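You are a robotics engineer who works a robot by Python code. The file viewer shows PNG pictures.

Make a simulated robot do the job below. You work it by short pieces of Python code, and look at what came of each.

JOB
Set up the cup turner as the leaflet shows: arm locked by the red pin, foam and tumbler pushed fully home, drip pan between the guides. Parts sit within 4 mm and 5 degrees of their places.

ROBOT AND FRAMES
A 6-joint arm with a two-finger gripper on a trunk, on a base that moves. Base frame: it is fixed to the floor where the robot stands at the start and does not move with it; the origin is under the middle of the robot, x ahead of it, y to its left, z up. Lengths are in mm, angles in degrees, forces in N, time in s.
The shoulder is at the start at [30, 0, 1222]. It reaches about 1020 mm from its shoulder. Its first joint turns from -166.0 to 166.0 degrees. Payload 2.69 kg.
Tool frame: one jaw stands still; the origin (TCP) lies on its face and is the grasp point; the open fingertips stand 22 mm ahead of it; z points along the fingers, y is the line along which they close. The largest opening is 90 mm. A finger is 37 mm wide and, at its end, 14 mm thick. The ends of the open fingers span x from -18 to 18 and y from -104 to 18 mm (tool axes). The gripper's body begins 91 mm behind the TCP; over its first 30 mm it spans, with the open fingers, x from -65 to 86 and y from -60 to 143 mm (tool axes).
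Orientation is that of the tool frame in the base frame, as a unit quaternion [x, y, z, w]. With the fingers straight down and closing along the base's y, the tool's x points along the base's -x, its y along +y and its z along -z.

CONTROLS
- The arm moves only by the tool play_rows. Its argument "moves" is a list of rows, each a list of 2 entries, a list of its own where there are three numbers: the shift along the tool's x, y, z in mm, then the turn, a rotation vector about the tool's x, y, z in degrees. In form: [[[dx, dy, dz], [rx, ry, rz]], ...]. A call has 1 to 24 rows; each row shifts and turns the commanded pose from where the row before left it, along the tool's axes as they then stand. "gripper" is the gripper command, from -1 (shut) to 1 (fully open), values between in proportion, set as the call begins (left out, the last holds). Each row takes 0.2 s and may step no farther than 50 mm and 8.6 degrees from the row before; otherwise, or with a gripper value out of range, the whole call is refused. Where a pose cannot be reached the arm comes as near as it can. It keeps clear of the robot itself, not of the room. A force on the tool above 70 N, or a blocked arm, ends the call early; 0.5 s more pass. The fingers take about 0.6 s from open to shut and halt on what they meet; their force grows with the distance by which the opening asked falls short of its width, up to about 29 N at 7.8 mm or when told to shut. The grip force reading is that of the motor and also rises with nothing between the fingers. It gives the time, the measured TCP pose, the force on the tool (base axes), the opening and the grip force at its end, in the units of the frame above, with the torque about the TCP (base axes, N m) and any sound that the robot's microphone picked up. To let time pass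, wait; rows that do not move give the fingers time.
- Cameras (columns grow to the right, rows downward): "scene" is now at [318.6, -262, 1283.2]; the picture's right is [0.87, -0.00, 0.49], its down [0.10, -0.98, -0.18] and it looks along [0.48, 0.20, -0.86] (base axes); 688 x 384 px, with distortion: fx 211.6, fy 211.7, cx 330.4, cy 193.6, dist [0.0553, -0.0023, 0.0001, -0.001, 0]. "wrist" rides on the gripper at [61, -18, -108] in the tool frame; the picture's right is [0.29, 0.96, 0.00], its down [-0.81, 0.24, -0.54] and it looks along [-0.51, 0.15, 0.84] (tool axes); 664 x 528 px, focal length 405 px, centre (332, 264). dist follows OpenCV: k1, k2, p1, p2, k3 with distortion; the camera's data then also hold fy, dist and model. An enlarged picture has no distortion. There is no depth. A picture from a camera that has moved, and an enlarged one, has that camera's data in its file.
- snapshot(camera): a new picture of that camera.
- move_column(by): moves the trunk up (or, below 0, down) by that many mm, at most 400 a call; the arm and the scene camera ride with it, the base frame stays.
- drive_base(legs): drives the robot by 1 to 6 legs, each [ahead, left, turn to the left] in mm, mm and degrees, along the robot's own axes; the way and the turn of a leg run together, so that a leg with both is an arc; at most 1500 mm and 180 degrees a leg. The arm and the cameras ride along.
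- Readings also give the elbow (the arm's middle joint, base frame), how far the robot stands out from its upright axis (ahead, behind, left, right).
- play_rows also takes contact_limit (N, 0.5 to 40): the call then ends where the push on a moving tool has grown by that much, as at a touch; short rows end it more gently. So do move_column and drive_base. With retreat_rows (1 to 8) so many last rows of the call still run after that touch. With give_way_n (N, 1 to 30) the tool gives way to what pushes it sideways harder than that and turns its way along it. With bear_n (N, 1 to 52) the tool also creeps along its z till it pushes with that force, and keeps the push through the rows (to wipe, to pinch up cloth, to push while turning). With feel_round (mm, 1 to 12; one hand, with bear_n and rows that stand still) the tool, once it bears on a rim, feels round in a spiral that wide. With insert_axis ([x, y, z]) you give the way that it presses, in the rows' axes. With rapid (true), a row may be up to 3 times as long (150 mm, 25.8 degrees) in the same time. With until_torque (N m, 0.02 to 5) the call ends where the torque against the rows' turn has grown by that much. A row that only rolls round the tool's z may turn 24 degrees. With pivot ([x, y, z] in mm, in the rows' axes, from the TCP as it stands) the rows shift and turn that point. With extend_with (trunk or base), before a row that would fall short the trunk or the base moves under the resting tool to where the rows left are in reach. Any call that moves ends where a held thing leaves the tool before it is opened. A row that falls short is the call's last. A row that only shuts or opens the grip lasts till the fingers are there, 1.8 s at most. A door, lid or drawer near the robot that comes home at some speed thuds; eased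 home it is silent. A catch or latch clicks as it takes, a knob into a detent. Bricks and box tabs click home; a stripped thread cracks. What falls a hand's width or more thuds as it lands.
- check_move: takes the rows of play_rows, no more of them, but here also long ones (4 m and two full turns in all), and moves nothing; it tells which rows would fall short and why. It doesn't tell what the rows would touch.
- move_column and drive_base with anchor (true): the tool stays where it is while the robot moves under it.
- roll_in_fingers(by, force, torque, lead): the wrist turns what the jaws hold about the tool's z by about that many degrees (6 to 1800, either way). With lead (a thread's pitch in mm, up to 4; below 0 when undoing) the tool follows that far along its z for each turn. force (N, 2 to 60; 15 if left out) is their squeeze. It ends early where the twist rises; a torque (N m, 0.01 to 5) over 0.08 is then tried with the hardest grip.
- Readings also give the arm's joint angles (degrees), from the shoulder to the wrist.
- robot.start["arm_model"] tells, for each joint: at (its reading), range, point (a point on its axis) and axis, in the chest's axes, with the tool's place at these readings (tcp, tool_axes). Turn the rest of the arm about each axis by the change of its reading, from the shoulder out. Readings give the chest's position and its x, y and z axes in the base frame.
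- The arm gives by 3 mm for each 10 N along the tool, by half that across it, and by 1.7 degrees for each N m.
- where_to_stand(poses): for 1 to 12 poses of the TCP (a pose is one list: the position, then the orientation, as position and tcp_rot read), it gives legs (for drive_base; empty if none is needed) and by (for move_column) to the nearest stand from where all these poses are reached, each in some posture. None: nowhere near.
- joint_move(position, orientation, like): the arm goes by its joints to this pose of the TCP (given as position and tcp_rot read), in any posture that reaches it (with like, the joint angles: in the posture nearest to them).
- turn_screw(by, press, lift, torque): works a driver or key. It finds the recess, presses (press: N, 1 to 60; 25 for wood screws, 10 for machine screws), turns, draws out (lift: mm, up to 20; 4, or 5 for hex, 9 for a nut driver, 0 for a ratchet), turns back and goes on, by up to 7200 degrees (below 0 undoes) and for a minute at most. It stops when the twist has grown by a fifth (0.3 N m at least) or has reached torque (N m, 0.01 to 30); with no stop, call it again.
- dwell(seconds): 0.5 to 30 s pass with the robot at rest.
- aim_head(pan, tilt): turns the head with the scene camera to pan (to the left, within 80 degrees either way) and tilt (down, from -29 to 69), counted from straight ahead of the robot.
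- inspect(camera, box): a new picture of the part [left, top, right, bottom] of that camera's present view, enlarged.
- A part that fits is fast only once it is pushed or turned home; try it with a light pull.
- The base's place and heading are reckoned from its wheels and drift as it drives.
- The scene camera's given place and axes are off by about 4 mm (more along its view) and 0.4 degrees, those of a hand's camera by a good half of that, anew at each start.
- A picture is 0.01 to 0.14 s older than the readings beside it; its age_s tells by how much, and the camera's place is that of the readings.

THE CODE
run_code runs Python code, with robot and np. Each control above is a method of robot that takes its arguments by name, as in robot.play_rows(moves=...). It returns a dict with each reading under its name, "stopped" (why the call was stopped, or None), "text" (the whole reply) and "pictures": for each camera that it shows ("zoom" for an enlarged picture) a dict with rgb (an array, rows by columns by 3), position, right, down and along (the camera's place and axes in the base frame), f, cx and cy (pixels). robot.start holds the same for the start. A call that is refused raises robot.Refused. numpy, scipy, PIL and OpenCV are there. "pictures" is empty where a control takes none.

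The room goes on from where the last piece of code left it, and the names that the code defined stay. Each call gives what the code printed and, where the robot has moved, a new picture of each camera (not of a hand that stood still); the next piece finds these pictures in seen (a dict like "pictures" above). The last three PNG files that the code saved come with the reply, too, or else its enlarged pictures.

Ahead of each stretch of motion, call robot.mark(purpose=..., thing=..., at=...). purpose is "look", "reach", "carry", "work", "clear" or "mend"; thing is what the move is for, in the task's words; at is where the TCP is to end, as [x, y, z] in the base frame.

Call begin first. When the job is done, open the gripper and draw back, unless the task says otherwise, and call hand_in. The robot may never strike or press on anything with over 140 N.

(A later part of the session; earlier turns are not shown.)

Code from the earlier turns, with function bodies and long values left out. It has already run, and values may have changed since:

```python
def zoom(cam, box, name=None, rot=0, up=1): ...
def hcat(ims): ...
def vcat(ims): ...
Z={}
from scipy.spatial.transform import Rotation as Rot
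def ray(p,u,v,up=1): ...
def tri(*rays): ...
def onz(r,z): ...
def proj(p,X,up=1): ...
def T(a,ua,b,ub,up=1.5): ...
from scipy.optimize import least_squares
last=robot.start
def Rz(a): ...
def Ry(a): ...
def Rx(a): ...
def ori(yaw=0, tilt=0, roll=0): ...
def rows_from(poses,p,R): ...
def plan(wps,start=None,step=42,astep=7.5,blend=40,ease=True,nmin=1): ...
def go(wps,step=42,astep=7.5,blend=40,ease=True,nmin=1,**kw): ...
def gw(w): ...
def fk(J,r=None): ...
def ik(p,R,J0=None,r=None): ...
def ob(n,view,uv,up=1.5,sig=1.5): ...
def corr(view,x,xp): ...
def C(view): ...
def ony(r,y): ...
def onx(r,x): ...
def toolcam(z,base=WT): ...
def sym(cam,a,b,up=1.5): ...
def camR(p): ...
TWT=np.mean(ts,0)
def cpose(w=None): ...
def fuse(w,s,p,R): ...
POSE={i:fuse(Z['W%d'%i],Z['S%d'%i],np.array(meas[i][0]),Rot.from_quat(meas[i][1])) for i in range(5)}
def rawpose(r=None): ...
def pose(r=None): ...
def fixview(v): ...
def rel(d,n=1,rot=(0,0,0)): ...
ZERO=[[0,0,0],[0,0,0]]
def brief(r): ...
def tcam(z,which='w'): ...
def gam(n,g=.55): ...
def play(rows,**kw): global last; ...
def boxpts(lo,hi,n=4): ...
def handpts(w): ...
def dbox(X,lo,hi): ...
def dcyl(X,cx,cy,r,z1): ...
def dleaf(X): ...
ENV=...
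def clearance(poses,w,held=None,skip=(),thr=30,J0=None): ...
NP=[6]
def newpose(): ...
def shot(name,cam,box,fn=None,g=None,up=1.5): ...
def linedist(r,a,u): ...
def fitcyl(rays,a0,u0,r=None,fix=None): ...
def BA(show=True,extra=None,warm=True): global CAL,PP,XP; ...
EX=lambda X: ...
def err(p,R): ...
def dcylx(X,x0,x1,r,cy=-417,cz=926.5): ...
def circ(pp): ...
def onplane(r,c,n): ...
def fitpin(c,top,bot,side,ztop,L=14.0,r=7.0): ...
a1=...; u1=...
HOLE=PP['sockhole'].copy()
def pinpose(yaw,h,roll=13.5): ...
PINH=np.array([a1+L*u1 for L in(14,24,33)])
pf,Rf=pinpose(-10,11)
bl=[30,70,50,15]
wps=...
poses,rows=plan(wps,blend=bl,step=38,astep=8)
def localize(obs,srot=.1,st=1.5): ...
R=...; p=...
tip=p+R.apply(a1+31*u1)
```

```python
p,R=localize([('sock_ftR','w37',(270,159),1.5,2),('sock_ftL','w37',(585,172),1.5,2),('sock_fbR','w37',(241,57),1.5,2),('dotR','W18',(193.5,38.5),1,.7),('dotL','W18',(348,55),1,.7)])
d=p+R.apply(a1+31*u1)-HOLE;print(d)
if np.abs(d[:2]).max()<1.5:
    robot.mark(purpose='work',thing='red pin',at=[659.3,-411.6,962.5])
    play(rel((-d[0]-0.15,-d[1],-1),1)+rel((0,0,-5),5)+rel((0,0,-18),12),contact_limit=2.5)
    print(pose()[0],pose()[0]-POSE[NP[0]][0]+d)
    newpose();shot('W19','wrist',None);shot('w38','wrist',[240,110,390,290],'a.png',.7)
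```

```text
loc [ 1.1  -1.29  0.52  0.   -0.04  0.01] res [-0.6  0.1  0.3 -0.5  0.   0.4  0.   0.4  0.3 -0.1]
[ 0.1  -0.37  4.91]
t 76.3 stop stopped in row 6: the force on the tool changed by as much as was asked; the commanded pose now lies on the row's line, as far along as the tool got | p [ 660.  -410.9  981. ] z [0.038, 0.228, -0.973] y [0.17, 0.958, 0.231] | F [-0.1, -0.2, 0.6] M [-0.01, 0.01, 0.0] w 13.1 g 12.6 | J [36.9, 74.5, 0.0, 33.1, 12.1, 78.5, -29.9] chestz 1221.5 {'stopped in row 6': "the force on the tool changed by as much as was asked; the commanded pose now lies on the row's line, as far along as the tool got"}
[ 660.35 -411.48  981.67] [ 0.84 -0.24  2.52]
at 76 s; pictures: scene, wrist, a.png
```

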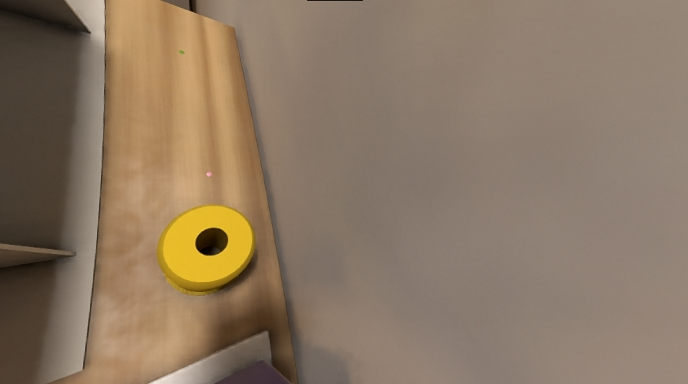

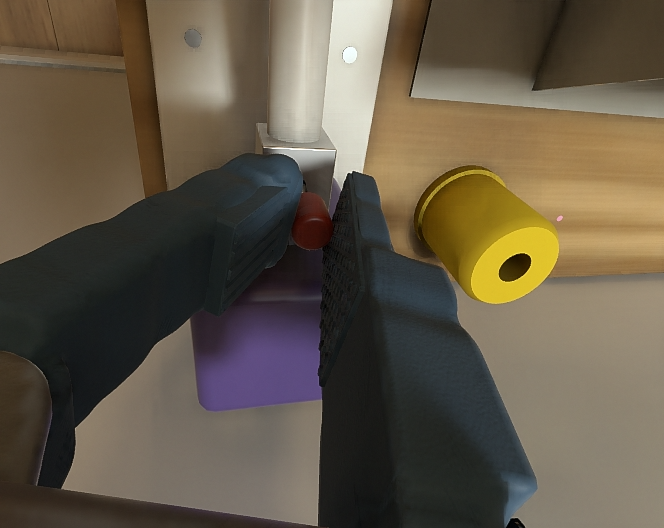

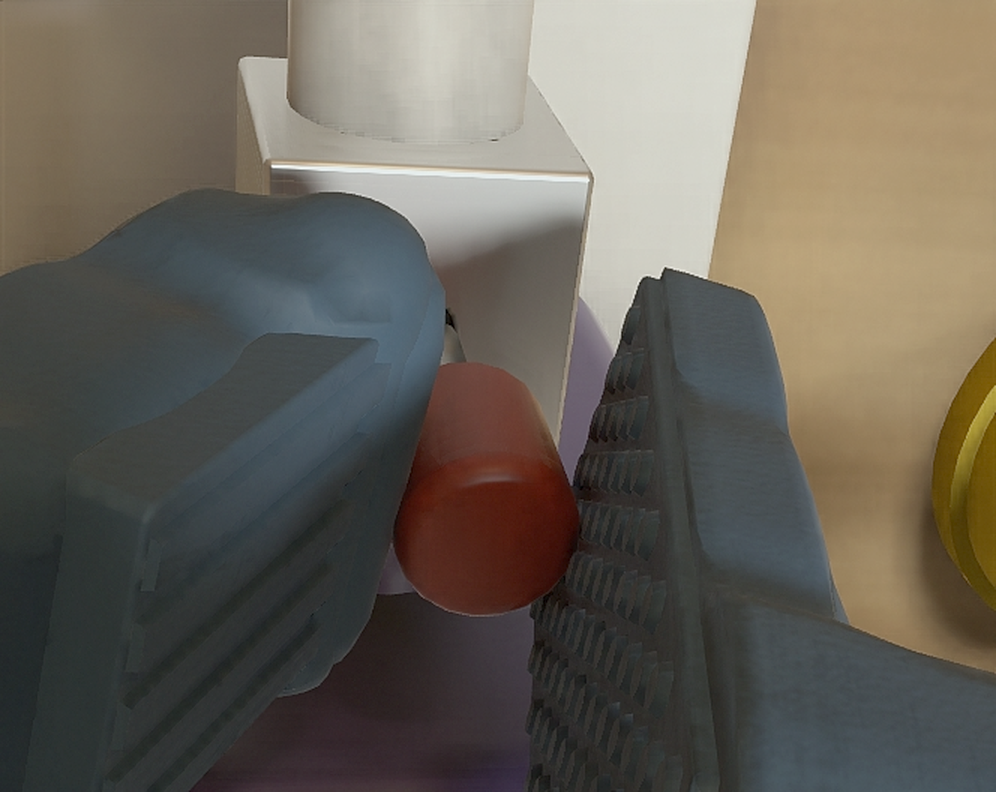

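```python
p,R=localize([('sock_ftR','w38',(270,163),1.5,2),('sock_ftL','w38',(591,177),1.5,2),('sock_fbR','w38',(240,59),1.5,2),('dotR','W19',(193,37.3),1,.7),('dotL','W19',(349.3,54.5),1,.7)])
print(p+R.apply(a1+34*u1)-HOLE,p+R.apply(a1)-HOLE)
Z['w39'],_=zoom('wrist',[255,140,365,228],'a.png',up=1.5);gam('a.png',.7)
Z['w40'],_=zoom('wrist',[250,130,370,270],'b.png',up=1.5);gam('b.png',.7)
```

```text
loc [ 0.97 -1.11  0.02 -0.01 -0.05  0.03] res [-0.6  0.2  0.2 -0.7  0.4  0.2 -0.4  0.7  0.2 -0.1]
[ 0.73 -0.12 -0.97] [ 1.01  0.19 33.03]
at 76 s; pictures: a.png, b.png
```

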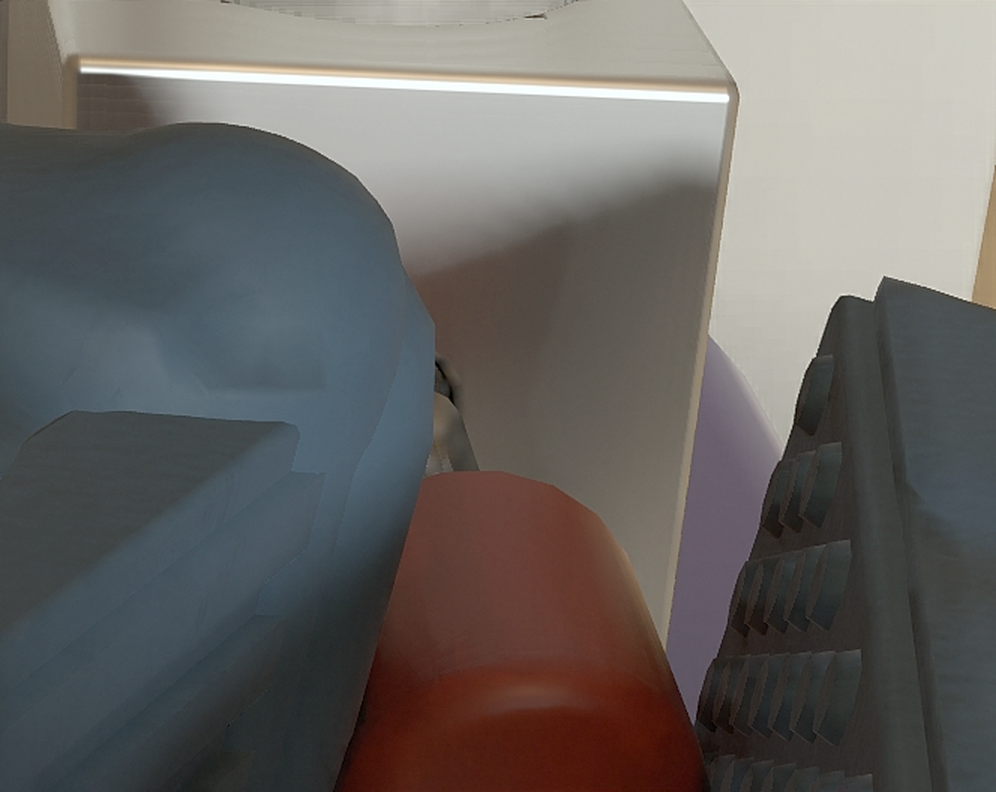

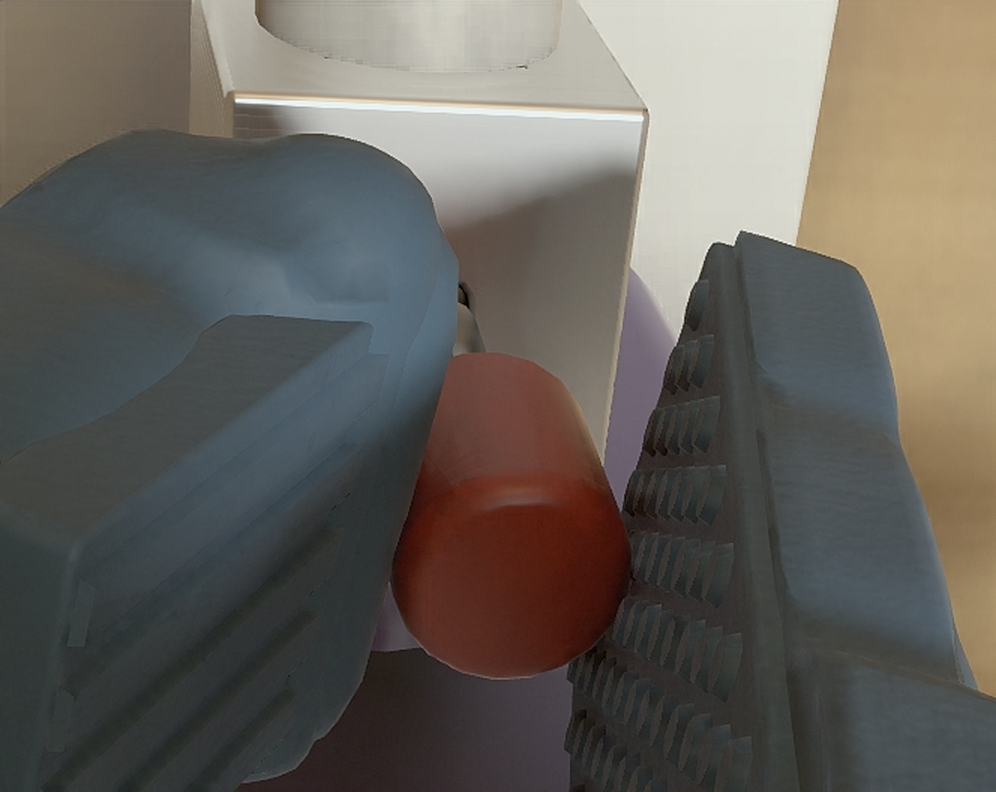

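```python
p0=pose()[0];d=p+R.apply(a1)-HOLE
play(rel((-1.2,0,-2),2)+rel((-0.2,0,-8),8)+rel((0,0,-13),9),contact_limit=4)
print(pose()[0],pose()[0]-p0+d)
newpose();shot('W20','wrist',None);shot('w41','wrist',[240,110,390,290],'a.png',.7)
```

```text
t 80.4 stop stopped in row 18: the force on the tool changed by as much as was asked; the commanded pose now lies on the row's line, as far along as the tool got | p [ 658.5 -411.3  963.6] z [0.04, 0.226, -0.973] y [0.17, 0.958, 0.229] | F [-0.5, -2.1, 0.0] M [-0.08, 0.03, 0.01] w 13.1 g 12.2 | J [37.0, 75.3, 0.0, 34.1, 12.1, 76.7, -30.3] chestz 1221.4 {'stopped in row 18': "the force on the tool changed by as much as was asked; the commanded pose now lies on the row's line, as far along as the tool got"}
[ 658.53 -411.59  963.86] [-0.81  0.08 15.21]
at 80 s; pictures: scene, wrist, a.png
```

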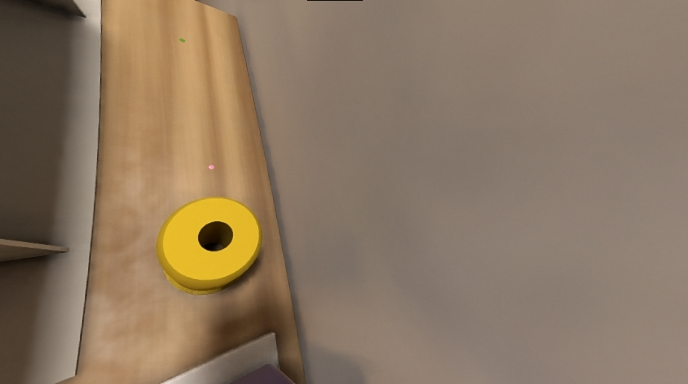

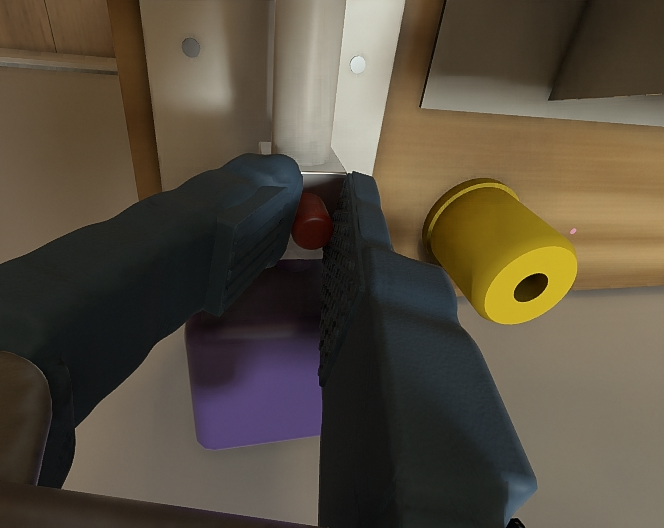

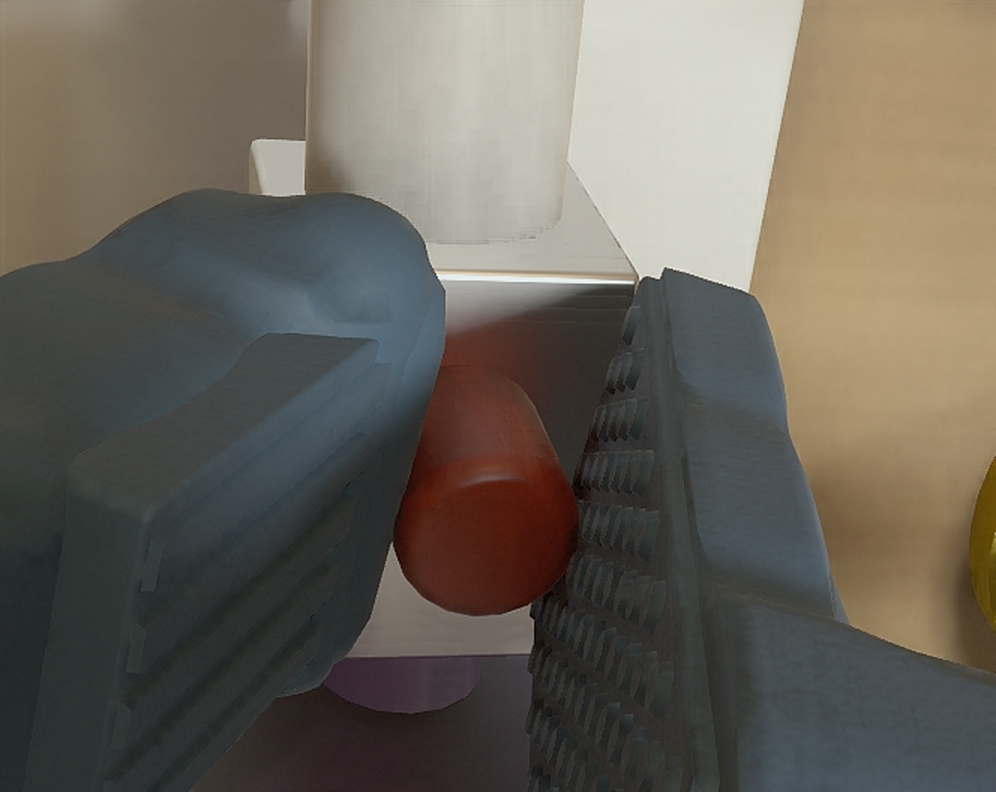

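```python
robot.mark(purpose='clear',thing='red pin',at=[658,-410,1000])
play(rel((0,0,1.2),1))
play(rel((0,1.0,5),1)+rel((0,0.5,31),3),gripper=gw(17.5))
newpose();shot('W21','wrist',None);shot('w42','wrist',[240,90,390,250],'a.png',.7)
c=C('w36');cs=C('s15')
print('top c',tri(ray(c,621,563,1.5),ray(cs,518,324,1.5),ray(C('w7'),393,455,1.5),ray(C('w11'),227,215,1.5)))
def cz(c,uvs,z): return circ(np.array([onz(ray(c,*uv,1.5),z) for uv in uvs]))
for z in (911,912,913,914):
    print(z,'top',cz(c,[(404,630),(450,500),(560,403),(705,361),(800,390),(839,470),(790,605),(660,712),(530,745),(440,715)],z),cz(cs,[(333,350),(390,240),(535,181),(640,220),(678,320),(620,425),(485,483),(375,440)],z))
print('hole',cz(c,[(541,590),(575,526),(655,492),(703,535),(670,598),(592,634)],912.5))
print('flange bottom',cz(c,[(123,335),(160,215),(260,112),(410,60),(480,75),(135,400)],838.7))
for z in (846,847,848): print(z,'flange top',cz(c,[(144,365),(180,245),(280,137),(435,81),(520,103),(583,168)],z),'body',cz(c,[(163,365),(200,250),(295,152),(435,102),(500,117)],z))
```

```text
t 81.0 stop None | p [ 657.4 -411.7  964.1] z [0.04, 0.226, -0.973] y [0.17, 0.958, 0.229] | F [0.2, -2.8, -0.6] M [-0.08, -0.01, -0.01] w 13.1 g 12.5 | J [36.9, 75.0, 0.0, 34.5, 12.1, 76.5, -30.3] chestz 1221.5 {}
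t 82.2 stop None | p [ 657.7 -406.9 1003.5] z [0.04, 0.226, -0.973] y [0.17, 0.958, 0.229] | F [0.3, -0.3, 0.8] M [0.01, 0.01, 0.0] w 18.1 g 0.2 | J [36.6, 71.2, 0.0, 36.6, 12.0, 78.3, -29.6] chestz 1222.4 {}
top c (array([ 724.96, -272.79,  913.28]), [0.55, 0.65, 0.21, 0.72])
911 top (array([ 727.51, -269.89]), np.float64(29.7445015017001)) (array([ 726.19, -272.2 ]), np.float64(29.20834662114409))
912 top (array([ 726.77, -270.86]), np.float64(29.580505707970243)) (array([ 726.14, -272.41]), np.float64(29.064329716529336))
913 top (array([ 726.04, -271.84]), np.float64(29.416509914251154)) (array([ 726.08, -272.63]), np.float64(28.920312811922628))
914 top (array([ 725.3 , -272.81]), np.float64(29.25251412050123)) (array([ 726.02, -272.84]), np.float64(28.776295907293747))
hole (array([ 726.4 , -271.23]), np.float64(10.96927572743205))
flange bottom (array([ 725.94, -272.18]), np.float64(36.035889617860626))
846 flange top (array([ 726.1 , -271.69]), np.float64(35.998943454063955)) body (array([ 726.83, -270.93]), np.float64(33.51939223159366))
847 flange top (array([ 725.57, -272.4 ]), np.float64(35.85282816900999)) body (array([ 726.29, -271.64]), np.float64(33.38334114006596))
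848 flange top (array([ 725.03, -273.11]), np.float64(35.70671288395465)) body (array([ 725.75, -272.35]), np.float64(33.247290048541544))
at 82 s; pictures: scene, wrist, a.png
```

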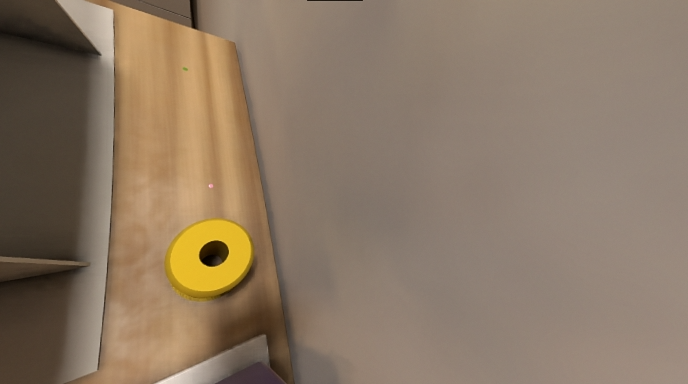

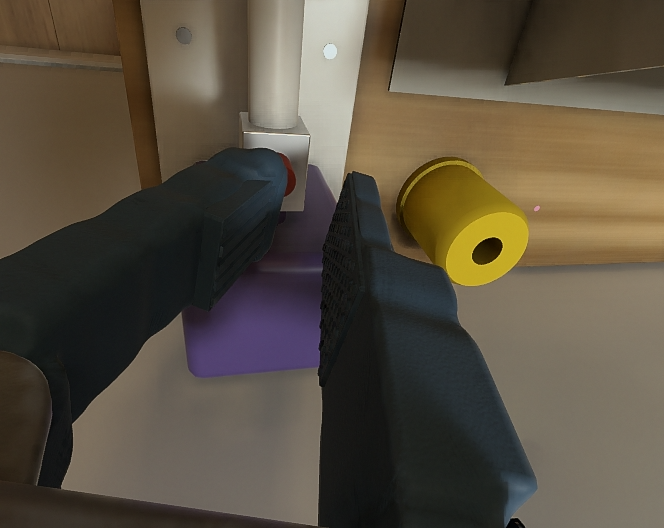

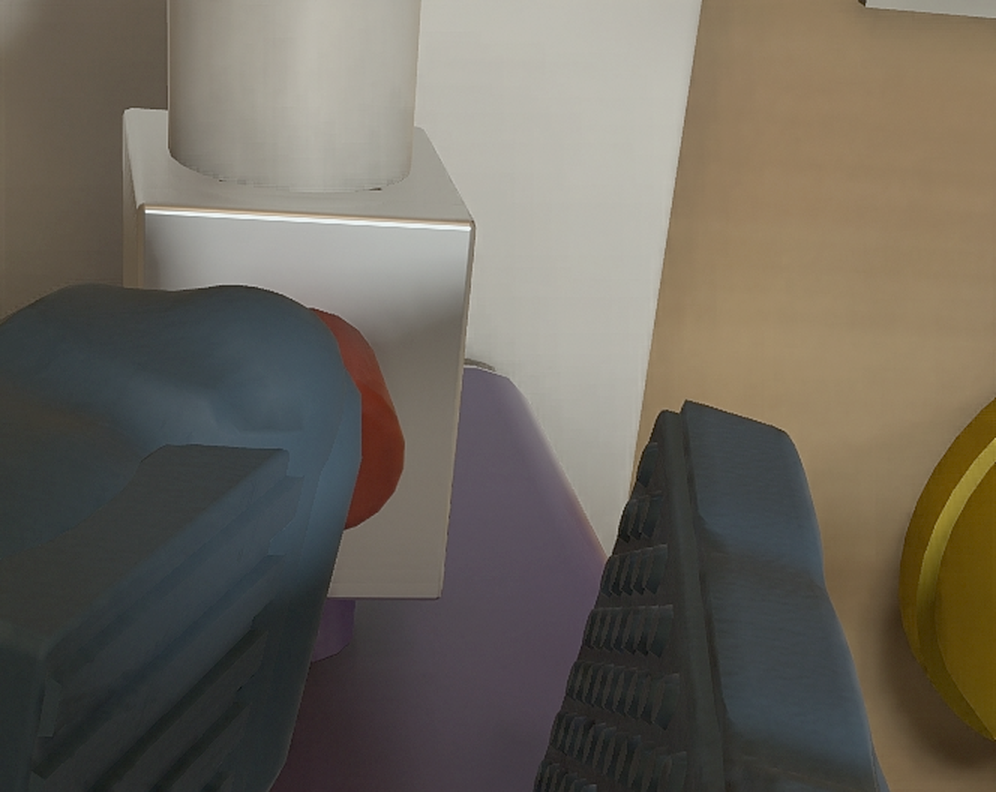

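```python
p,R=localize([('sock_ftR','w42',(143,207),1.5,2),('sock_ftL','w42',(473,223),1.5,2),('sock_fbR','w42',(125,110),1.5,2),('sock_btL','w42',(440,598),1.5,2),('dotR','W21',(184,35.5),1,.7),('dotL','W21',(330,51),1,.7)])
for z in (940.3,941.3,942.3,943.3): print(z,[round(float(np.linalg.norm((onz(ray(C('w42'),*uv,1.5),z)-HOLE)[:2])),2) for uv in[(312,308),(335,317),(360,334)]],[round(float(np.linalg.norm((onz(ray(C('w42'),*uv,1.5),z+14)-HOLE)[:2])),2) for uv in[(404,450),(396,490),(378,514),(348,529)]])
print('rib',onz(ray(C('W17'),527,88),841))
def drib(X,y):
    n=np.array([156,48.3]);n/=np.linalg.norm(n)
    q=np.stack([(X[:,0]-638)*n[0]+(X[:,2]-841)*n[1],np.abs(X[:,1]-y)-2,(454+(X[:,2]-843)*.574-X[:,0])*.87],1)
    return np.linalg.norm(np.maximum(q,0),axis=1)+np.minimum(q.max(1),0)
ENV['rib']=lambda X:np.minimum(drib(X,-248),drib(X,4))
ENV['pin']=lambda X:dcyl(X,661,-417,7,957)
FC=np.array([725.8,-272.4,913.7]);ENV['foam']=lambda X:dcyl(X,FC[0],FC[1],33.4,913.7)
def foamgrip(yaw,th,gap=0):
    R=ori(yaw,th);return FC-[0,0,24]-R.apply([0,-33.4-gap,-5]),R
for yaw,th in[(0,10),(10,10),(15,15),(25,15),(20,20)]:
    print(yaw,th);g,Rg=foamgrip(yaw,th,3)
    clearance([(g+[0,0,h],Rg) for h in(70,50,25,0)],90,thr=30,skip=('foam',),J0=[18,76,0,42,0,62,-18])
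for th in (10,15,20,30):
    R=ori(180,-(90-th))
    for x in (400,520):
        print(th,x,ik(np.array([x,-450,925]),R,[60,50,0,120,-80,60,-150]))
```

```text
loc [ 1.53 -0.28  0.24 -0.02  0.01  0.01] res [-0.3  0.4  0.2 -0.   0.5  0.5 -0.2 -0.5 -0.4 -0.4  0.1 -0.3]
940.3 [6.96, 6.7, 6.72] [6.7, 7.0, 7.22, 7.14]
941.3 [7.31, 7.0, 6.9] [6.57, 6.64, 6.76, 6.63]
942.3 [7.67, 7.31, 7.09] [6.46, 6.3, 6.3, 6.11]
943.3 [8.04, 7.62, 7.3] [6.39, 5.98, 5.85, 5.6]
rib [ 636.64 -248.79  841.  ]
0 10
[((14.0, 0), ('scam', 'wall')), ((15.2, 3), ('wcam', 'rib')), ((21.5, 3), ('fix', 'table')), ((21.9, 3), ('fore', 'leaf')), ((22.5, 0), ('wcam', 'leaf')), ((29.2, 3), ('wrist', 'leaf'))]
Jmin [ 19.79  60.49   0.    64.98   4.98  38.32 -23.79   0.  ] 
Jmax [ 19.79  67.27   0.    67.19   5.46  42.87 -23.16   0.  ] 
Jend [ 19.79  67.27   0.    64.98   5.46  38.32 -23.79   0.  ]
10 10
[((17.4, 3), ('wcam', 'rib')), ((17.9, 3), ('fore', 'leaf')), ((19.0, 1), ('body', 'leaf')), ((19.5, 0), ('wcam', 'leaf')), ((21.5, 3), ('fix', 'table')), ((23.6, 3), ('wrist', 'leaf'))]
Jmin [ 20.54  60.1    0.    65.85   7.41  38.77 -36.51   0.  ] 
Jmax [ 20.54  66.89   0.    68.04   8.12  43.33 -35.56   0.  ] 
Jend [ 20.54  66.89   0.    65.85   8.12  38.77 -36.51   0.  ]
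15 15
[((1.4, 3), ('fore', 'leaf')), ((1.7, 3), ('wrist', 'leaf')), ((5.0, 1), ('body', 'leaf')), ((17.8, 0), ('wcam', 'leaf')), ((20.5, 3), ('fix', 'table')), ((20.5, 3), ('wcam', 'rib'))]
Jmin [ 21.92  58.22   0.    70.73  14.81  33.   -50.02   0.  ] 
Jmax [ 21.92  65.15   0.    72.93  16.62  37.54 -47.81   0.  ] 
Jend [ 21.92  65.15   0.    70.73  16.62  33.   -50.02   0.  ]
25 15
[((-0.6, 3), ('wrist', 'leaf')), ((-0.5, 3), ('fore', 'leaf')), ((0.7, 0), ('body', 'leaf')), ((19.3, 0), ('sbr', 'leaf')), ((20.0, 0), ('wcam', 'leaf')), ((20.5, 3), ('fix', 'table')), ((26.8, 3), ('body', 'rib')), ((28.6, 3), ('fore', 'rib'))]
Jmin [ 22.94  58.54   0.    70.01  17.35  35.76 -62.76   0.  ] 
Jmax [ 22.94  65.46   0.    72.24  19.23  40.22 -60.37   0.  ] 
Jend [ 22.94  65.46   0.    70.01  19.23  35.76 -62.76   0.  ]
20 20
[((-18.8, 3), ('wrist', 'leaf')), ((-16.7, 3), ('fore', 'leaf')), ((0.1, 0), ('body', 'leaf')), ((18.3, 0), ('wcam', 'leaf')), ((18.8, 3), ('fore', 'rib')), ((19.7, 3), ('fix', 'table')), ((19.8, 3), ('body', 'rib')), ((22.5, 0), ('sbr', 'leaf')), ((26.0, 3), ('wcam', 'rib'))]
Jmin [ 23.57  57.12   0.    74.21  24.97  29.74 -66.96   0.  ] 
Jmax [ 23.57  64.2    0.    76.53  28.42  34.   -62.91   0.  ] 
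Jend [ 23.57  64.2    0.    74.21  28.42  29.74 -66.96   0.  ]
10 400 (array([  73.49,   68.38,    0.  ,  105.96,  -74.5 ,  -78.57, -174.52]), np.float64(3.6624565499388065e-10))
10 520 (array([  60.59,   70.08,    0.  ,   97.33,  -63.11,  -74.17, -168.67]), np.float64(3.4229533750663996e-13))
15 400 (array([  72.97,   65.62,    0.  ,  107.61,  -74.8 ,  -73.25, -173.29]), np.float64(1.143635572767154e-10))
15 520 (array([  60.16,   67.48,    0.  ,   98.77,  -64.13,  -68.68, -167.27]), np.float64(1.7050261775332098e-12))
20 400 (array([  72.25,   62.96,    0.  ,  108.96,  -75.21,  -67.87, -171.74]), np.float64(6.912195990400008e-13))
20 520 (array([  59.56,   65.02,    0.  ,   99.84,  -65.38,  -63.1 , -165.43]), np.float64(4.3274917221702265e-13))
30 400 (array([  70.25,   58.02,    0.  ,  110.76,  -76.83,  -56.94, -167.44]), np.float64(4.985739787964501e-11))
30 520 (array([  57.93,   60.64,    0.  ,  100.83,  -69.22,  -51.79, -160.02]), np.float64(2.0054033384896475e-12))
at 82 s; pictures: none, as the robot has not moved
```

```python
g,Rg=foamgrip(5,8,6)
wps=[((700,-330,1018),ori(0,6,4)),(g+[3,0,118],Rg),(g+[0,0,62],Rg)]
bl=[40,25]
clearance(plan(wps,blend=bl,step=8,astep=3)[0],90,thr=25)
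clearance(plan(wps,blend=bl,step=8,astep=3)[0][:10],50,thr=20)
print(g)
```

```text
[((-0.0, 12), ('wcam', 'leaf')), ((10.9, 3), ('body', 'leaf')), ((12.1, 32), ('fix', 'foam')), ((17.3, 1), ('fix', 'motor')), ((22.0, 25), ('scam', 'wall')), ((22.9, 5), ('mov', 'motor'))]
Jmin [ 19.61  57.85   0.    36.6    4.48  45.26 -31.69   0.  ] 
Jmax [ 36.35  71.34   0.    65.67  11.88  77.78 -27.38   0.  ] 
Jend [ 19.65  61.75   0.    65.66   4.71  45.26 -27.76   0.  ]
[((10.9, 3), ('body', 'leaf')), ((11.1, 3), ('mov', 'motor')), ((17.3, 1), ('fix', 'motor')), ((19.4, 9), ('wcam', 'leaf'))]
Jmin [ 29.84  62.67   0.    36.6    8.48  63.55 -31.69   0.  ] 
Jmax [ 36.35  71.34   0.    52.31  11.88  77.78 -29.81   0.  ] 
Jend [ 29.84  62.67   0.    52.31   8.48  63.55 -31.69   0.  ]
[ 723.06 -233.09  884.75]
at 82 s; pictures: none, as the robot has not moved
```

```python
wps=[((690,-398,1018),ori(-4,5,4)),((729,-352,1008),ori(5,7,0)),(g+[5,0,105],Rg),(g+[1,0,62],Rg)]
bl=[20,15,25]
clearance(plan(wps,blend=bl,step=8,astep=3)[0],90,thr=25)
clearance(plan(wps,blend=bl,step=8,astep=3)[0][:10],50,thr=20)
poses,rows=plan(wps,blend=bl,step=28);print(len(rows),robot.check_move(moves=rows)['text'])
```

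```text
[((6.9, 24), ('wcam', 'leaf')), ((11.9, 34), ('fix', 'foam')), ((16.5, 14), ('scam', 'wall')), ((17.8, 0), ('fix', 'motor')), ((18.8, 22), ('mov', 'motor')), ((21.5, 2), ('body', 'leaf')), ((24.6, 14), ('body', 'wall'))]
Jmin [ 19.57  59.36   0.    36.09   4.33  45.43 -34.24   0.  ] 
Jmax [ 36.31  71.49   0.    65.36  11.52  77.69 -27.41   0.  ] 
Jend [ 19.63  61.89   0.    65.36   4.69  45.43 -27.71   0.  ]
[((15.2, 2), ('mov', 'motor')), ((17.8, 0), ('fix', 'motor'))]
Jmin [ 29.93  67.37   0.    36.09   5.18  65.24 -33.36   0.  ] 
Jmax [ 36.31  71.49   0.    42.82  11.52  77.69 -29.85   0.  ] 
Jend [ 29.93  67.39   0.    42.82   5.18  65.24 -33.36   0.  ]
12 every row is in reach
at 82 s; pictures: scene, wrist
```

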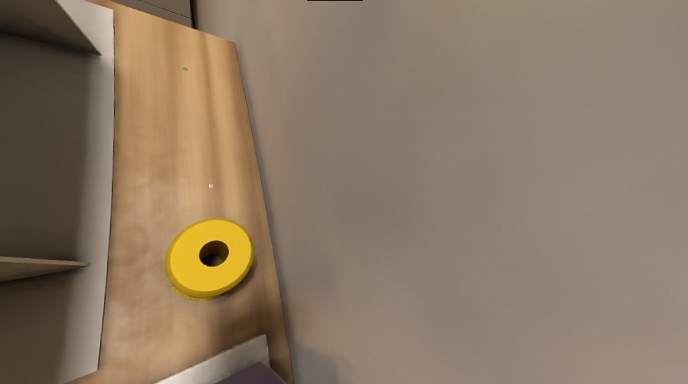

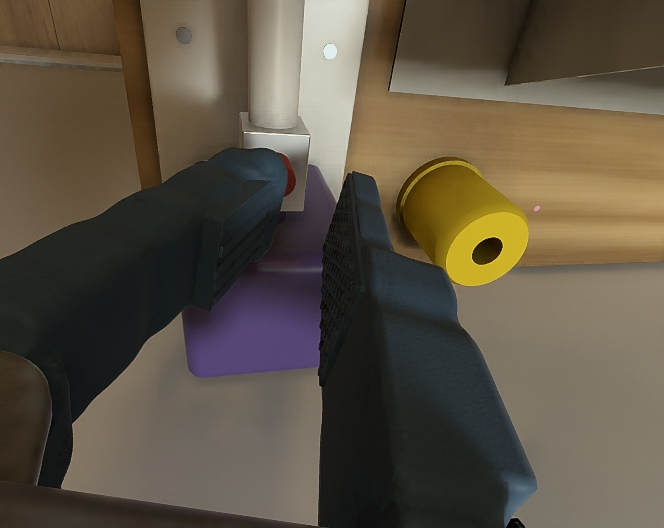

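```python
wps=[((688,-396,1018),ori(-4,4,4)),((726,-350,1005),ori(5,3,0)),(g+[5,0,92],ori(5,5)),(g+[1,0,60],Rg)]
clearance(plan(wps,blend=bl,step=8,astep=3)[0],90,thr=25)
poses,rows=plan(wps,blend=bl,step=28);t=robot.check_move(moves=rows)['text'];print(len(rows),t)
if t.startswith('every'):
    robot.mark(purpose='reach',thing='foam',at=foamgrip(5,8,1)[0].round(1).tolist())
    play(rows,gripper=1);err(*wps[-1]);print(last['stands out'])
    newpose();shot('W22','wrist',None);shot('w43','wrist',[110,80,390,330],'a.png',.8)
```

```text
[((10.2, 22), ('mov', 'motor')), ((10.3, 32), ('fix', 'foam')), ((11.3, 14), ('scam', 'wall')), ((12.6, 21), ('wcam', 'leaf')), ((17.9, 0), ('fix', 'motor')), ((20.8, 2), ('body', 'leaf')), ((20.8, 14), ('body', 'wall'))]
Jmin [ 19.33  61.66   0.    36.07   1.86  45.28 -32.46   0.  ] 
Jmax [ 36.28  71.49   0.    65.32  11.44  77.75 -26.06   0.  ] 
Jend [ 19.63  62.07   0.    65.32   4.7   45.28 -27.72   0.  ]
11 every row is in reach
t 85.2 stop None | p [ 725.9 -236.6  942.3] z [0.137, 0.016, -0.99] y [-0.086, 0.996, 0.004] | F [0.1, -0.1, -0.1] M [0.02, -0.02, -0.01] w 89.6 g 0.0 | J [20.0, 62.1, 0.0, 65.1, 4.9, 45.5, -28.1] chestz 1221.6 {}
at [ 725.37 -236.38  942.64] err [ 1.31 -3.29 -2.11] rot [ 0.15  0.05 -0.03]
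[777.0, 270.0, 270.0, 345.0]
at 85 s; pictures: scene, wrist, a.png
```

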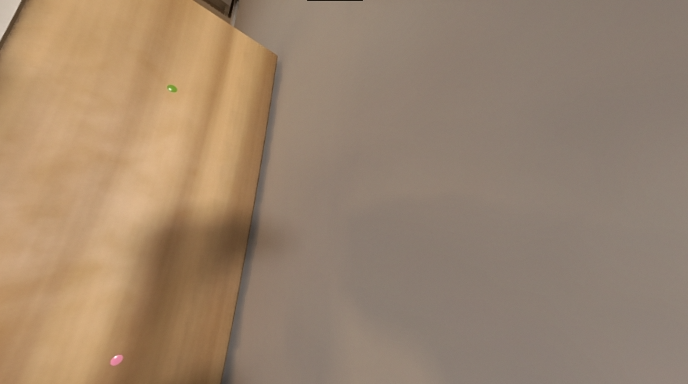

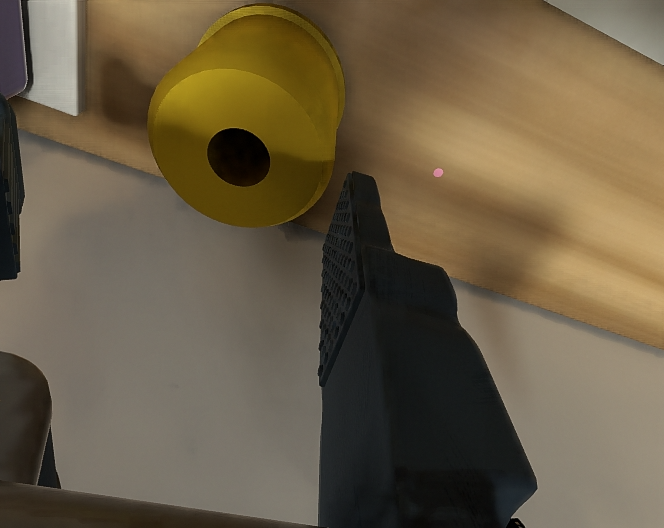

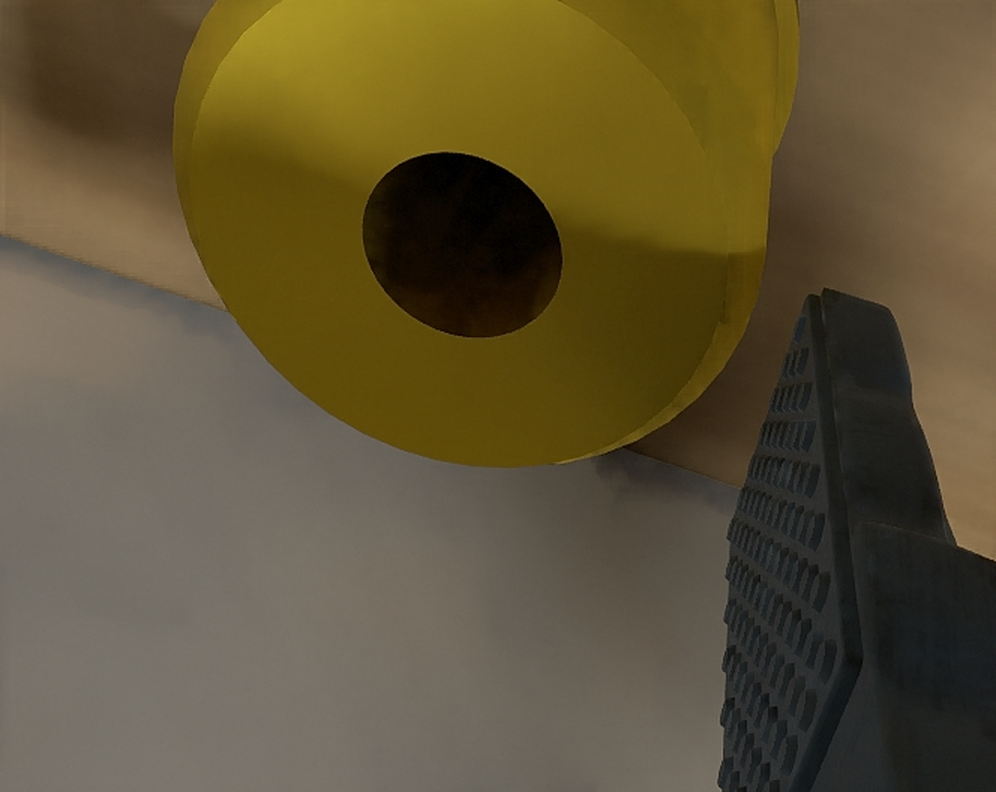

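```python
c=C('w43');cc,r_=cz(c,[(363,232),(392,172),(450,152),(525,182),(563,258),(535,318),(478,338),(400,308)],913.7);print(cc,r_)
print(cz(c,[(192,160),(235,317),(340,420),(500,467),(650,420),(728,260),(660,80),(230,50)],913.7),cz(C('W22'),[(260,3.5),(320,33),(345,92)],839))
FC[:2]=cc
g,Rg=foamgrip(5,8,1.5);g2,_=foamgrip(5,8,5)
go([(g2+[0,0,35],Rg),(g,Rg)],step=14,blend=10,contact_limit=8);err(g,Rg)
newpose();shot('W23','wrist',None)
```

```text
[ 724.34 -272.31] 10.797856120515872
(array([ 724.24, -272.33]), np.float64(28.818999546931245)) (array([ 724.39, -313.94]), np.float64(20.69442028910075))
t 88.0 stop None | p [ 722.  -237.8  886.5] z [0.137, 0.016, -0.99] y [-0.086, 0.996, 0.004] | F [0.0, 0.7, -0.6] M [-0.02, 0.03, 0.0] w 89.6 g 0.1 | J [20.1, 67.2, 0.0, 63.9, 5.3, 41.6, -28.8] chestz 1221.6 {}
at [ 722.62 -237.91  886.66] err [ 0.63 -0.43  1.91] rot [ 0.13  0.02 -0.05]
at 88 s; pictures: scene, wrist
```

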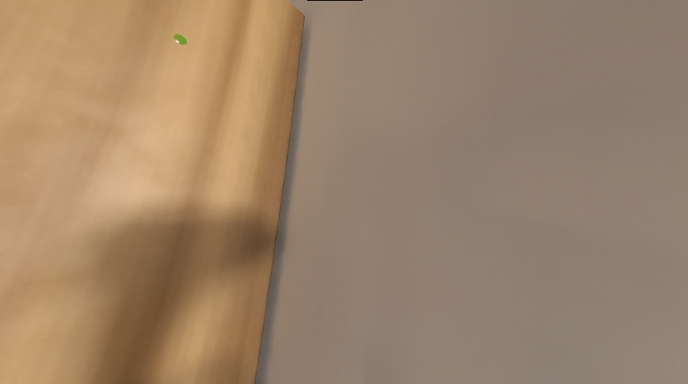

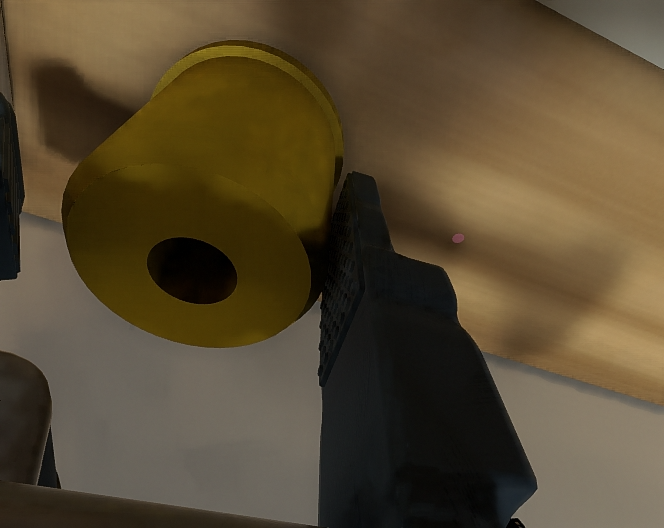

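```python
Z['wf0'],_=zoom('wrist',[30,30,380,360],'a.png',up=1.5);gam('a.png',.7);Rpick=pose()[1]
play([ZERO],gripper=-1)
robot.mark(purpose='carry',thing='foam',at=[400,-450,922])
p,R=pose();go([(p+[3,0,50],R)],step=20)
Z['wf1'],_=zoom('wrist',[30,30,380,360],'b.png',up=1.5);gam('b.png',.7)
```

```text
t 89.0 stop None | p [ 722.2 -237.9  886.4] z [0.143, 0.016, -0.99] y [-0.086, 0.996, 0.004] | F [0.3, -0.2, 0.2] M [-0.03, 0.01, 0.01] w 71.2 g 29.0 | J [20.2, 67.2, 0.0, 64.2, 5.8, 41.2, -29.3] chestz 1221.6 {'mean force': [0.05, -0.06, 0.08]}
t 90.3 stop None | p [ 724.9 -237.7  935.6] z [0.143, 0.016, -0.99] y [-0.086, 0.996, 0.004] | F [0.4, 0.2, -0.6] M [-0.04, -0.03, 0.0] w 71.2 g 28.6 | J [20.1, 62.6, 0.0, 65.2, 5.4, 44.6, -28.6] chestz 1221.6 {}
at 90 s; pictures: scene, wrist, a.png, b.png
```

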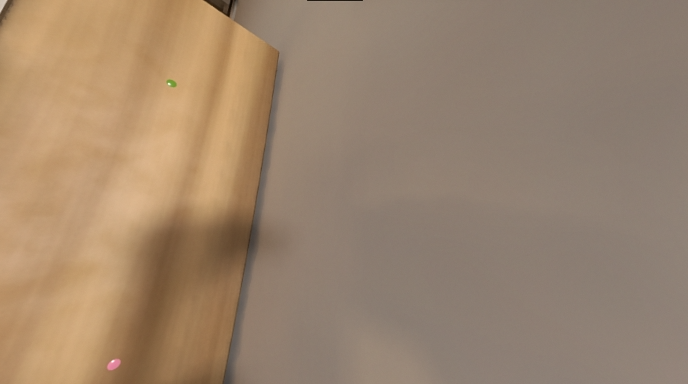

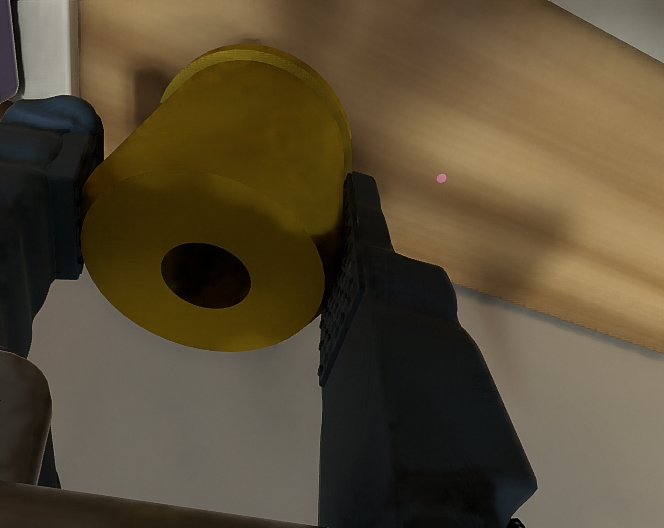

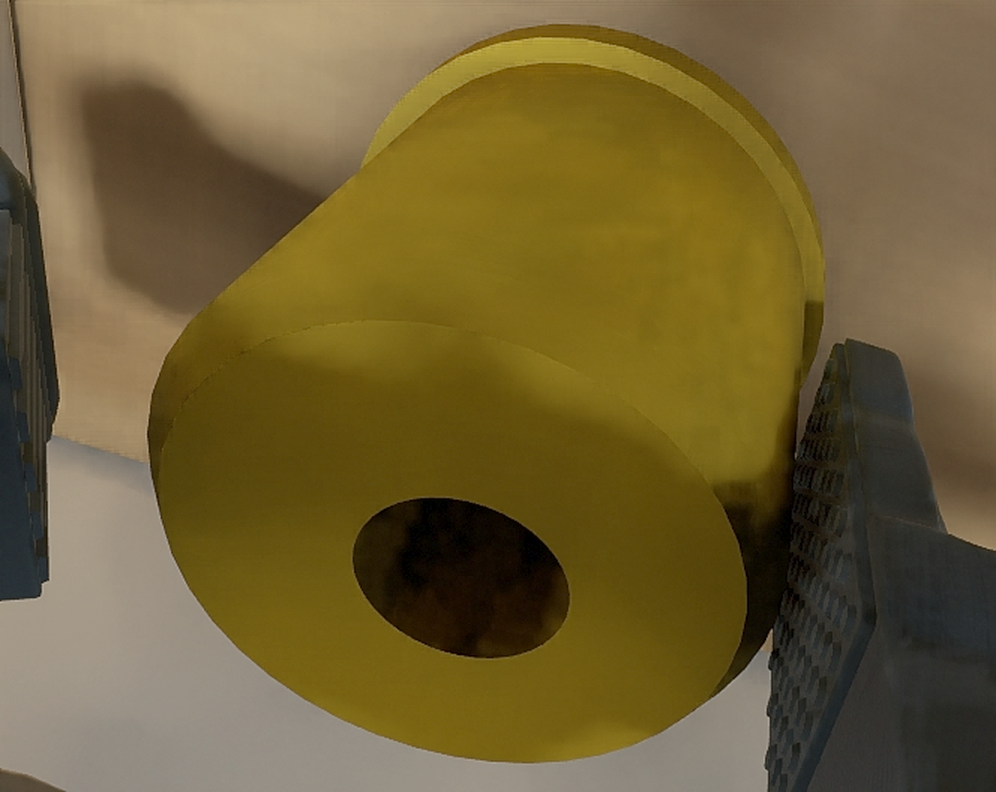

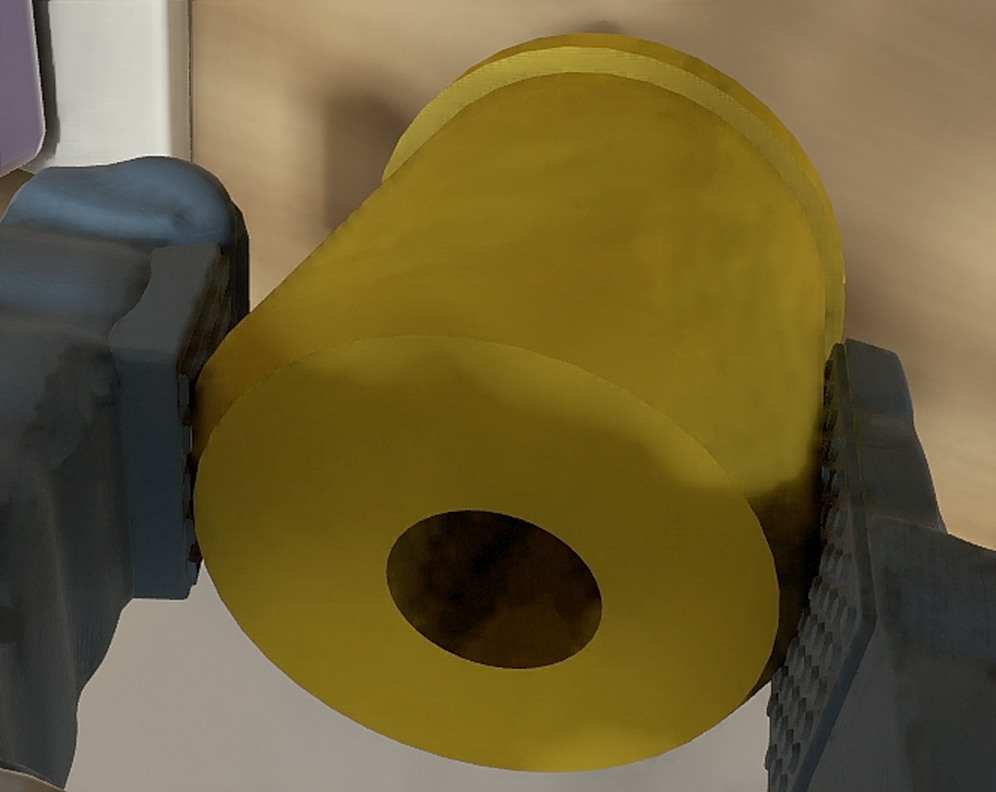

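```python
def fitrev(c,circles,sides,a0,u0,prior=None):
    # circles: (s, r, [uv]); sides: (r,[uv])
    a0=np.array(a0,float);u0=np.array(u0,float)
    e1=np.cross(u0,[0,1.,0]);e1/=np.linalg.norm(e1);e2=np.cross(u0,e1)
    def un(x):
        u=u0+x[3]*e1+x[4]*e2;return a0+x[:3],u/np.linalg.norm(u)
    def f(x):
        a,u=un(x);r=[]
        for s,rr,uvs in circles: r+=[np.linalg.norm(onplane(ray(c,*uv,1.5),a+s*u,u)-a-s*u)-rr for uv in uvs]
        for rr,uvs in sides: r+=[linedist(ray(c,*uv,1.5),a,u)-rr for uv in uvs]
        return r+(list(prior(a,u)) if prior else [])
    s=least_squares(f,np.zeros(5));a,u=un(s.x);print(a,u.round(4).tolist(),'res',np.abs(s.fun).max().round(2));return a,u
u0=Rpick.inv().apply([0,0,-1]);print(u0.round(4).tolist())
fa0,fu0=fitrev(tcam(Z['wf0']),[(0,10.8,[(353,556),(380,512),(435,497),(520,525),(570,598),(545,643),(490,658),(400,630)]),(0,28.8,[(230,652),(400,742),(535,763),(680,720),(748,600),(640,425),(370,320),(240,353)]),(75,35.8,[(570,24),(700,74),(800,192),(824,290)]),(67,35.8,[(365,158),(430,72),(555,36),(700,88)])],[(33.3,[(340,190),(220,295),(801,390)])],(-3,-35,-27),u0)
fa,fu=fitrev(tcam(Z['wf1']),[(0,10.8,[(387,570),(414,525),(470,510),(553,538),(602,607),(578,653),(522,668),(434,642)]),(0,28.8,[(195,505),(260,655),(420,750),(555,772),(705,730),(779,605),(665,425),(415,336),(280,368)]),(75,35.8,[(590,33),(720,80),(820,200),(845,290)]),(67,35.8,[(384,175),(450,84),(575,46),(720,95)])],[(33.3,[(365,202),(250,312),(825,330)])],(-3,-33,-27),u0)
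def cylpts(a,u,s0,s1,r,n=4):
    e1=np.cross(u,[0,1.,0]);e1/=np.linalg.norm(e1);e2=np.cross(u,e1)
    return np.array([a+s*u+r*(np.cos(t)*e1+np.sin(t)*e2) for s in np.linspace(s0,s1,n) for t in np.arange(16)*np.pi/8])
FOAM=cylpts(fa,fu,0,75,36)
print('tip',onx(ray(C('s13'),572,165,1.5),475))
def alignR(R,u,d):
    v=R.apply(u);d=np.array(d,float)/np.linalg.norm(d);ax=np.cross(v,d);return Rot.from_rotvec(ax/np.linalg.norm(ax)*np.arcsin(np.linalg.norm(ax)))*R
RD=np.array([1,-0.003,0.02]);RD/=np.linalg.norm(RD)
Rfin=alignR(ori(180,-82),fu,RD);TIP=np.array([474,-416.5,922.5])
def foampose(s): return TIP+s*RD-Rfin.apply(fa+75*fu),Rfin
Ra=ori(-10,10);rv=(Rfin*Ra.inv()).as_rotvec();print(np.degrees(rv),np.degrees(np.linalg.norm(rv)))
mid=lambda t:Rot.from_rotvec(rv*t)*Ra
wps=[((729,-250,1040),ori(5,4)),((675,-392,1068),Ra),((510,-465,1050),mid(.42)),((392,-462,965),mid(.9)),foampose(-32),foampose(-14)]
bl=[25,50,80,25,10]
Js=clearance(plan(wps,blend=bl,step=10,astep=2)[0],71,FOAM,thr=35,skip=('foam',))
poses,rows=plan(wps,blend=bl,step=42,astep=8.3);print(len(rows),robot.check_move(moves=rows[:24])['text'])
print(Js[::10].round(0))
```

```text
[0.139, -0.0023, 0.9903]
[ -2.77 -34.85 -26.94] [0.134, -0.0079, 0.991] res 0.99
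[ -2.96 -31.41 -27.23] [0.1352, -0.0093, 0.9908] res 0.74
tip [ 475.   -414.21  925.86]
[ 125.99  -11.78 -118.91] 173.6395701567774
[((9.6, 5), ('wcam', 'leaf')), ((12.0, 10), ('scam', 'wall')), ((13.9, 85), ('held', 'rod')), ((17.6, 114), ('held', 'pan')), ((21.5, 9), ('body', 'wall')), ((32.9, 114), ('fix', 'pan')), ((33.8, 0), ('body', 'leaf')), ((33.9, 114), ('mov', 'pan')), ((34.6, 8), ('held', 'wall'))]
Jmin [ 20.12  55.04   0.    56.95   2.26  45.68 -28.49   0.  ] 
Jmax [ 75.54  70.84   0.   104.99 107.96  82.26   4.63   0.  ] 
Jend [ 72.16  70.84   0.   104.37 107.96  82.02   4.63   0.  ]
30 every row is in reach
[[ 20.  63.   0.  64.   5.  46. -28.   0.]
 [ 21.  59.   0.  57.   2.  60. -26.   0.]
 [ 28.  56.   0.  59.   4.  58. -25.   0.]
 [ 35.  55.   0.  60.  10.  59. -24.   0.]
 [ 43.  55.   0.  62.  23.  64. -22.   0.]
 [ 50.  56.   0.  65.  34.  69. -18.   0.]
 [ 57.  57.   0.  68.  44.  74. -14.   0.]
 [ 62.  59.   0.  74.  55.  76. -10.   0.]
 [ 67.  61.   0.  81.  66.  77.  -7.   0.]
 [ 71.  63.   0.  89.  77.  78.  -3.   0.]
 [ 74.  65.   0.  97.  88.  80.   0.   0.]
 [ 75.  69.   0. 104. 101.  81.   3.   0.]]
at 90 s; pictures: scene, wrist
```

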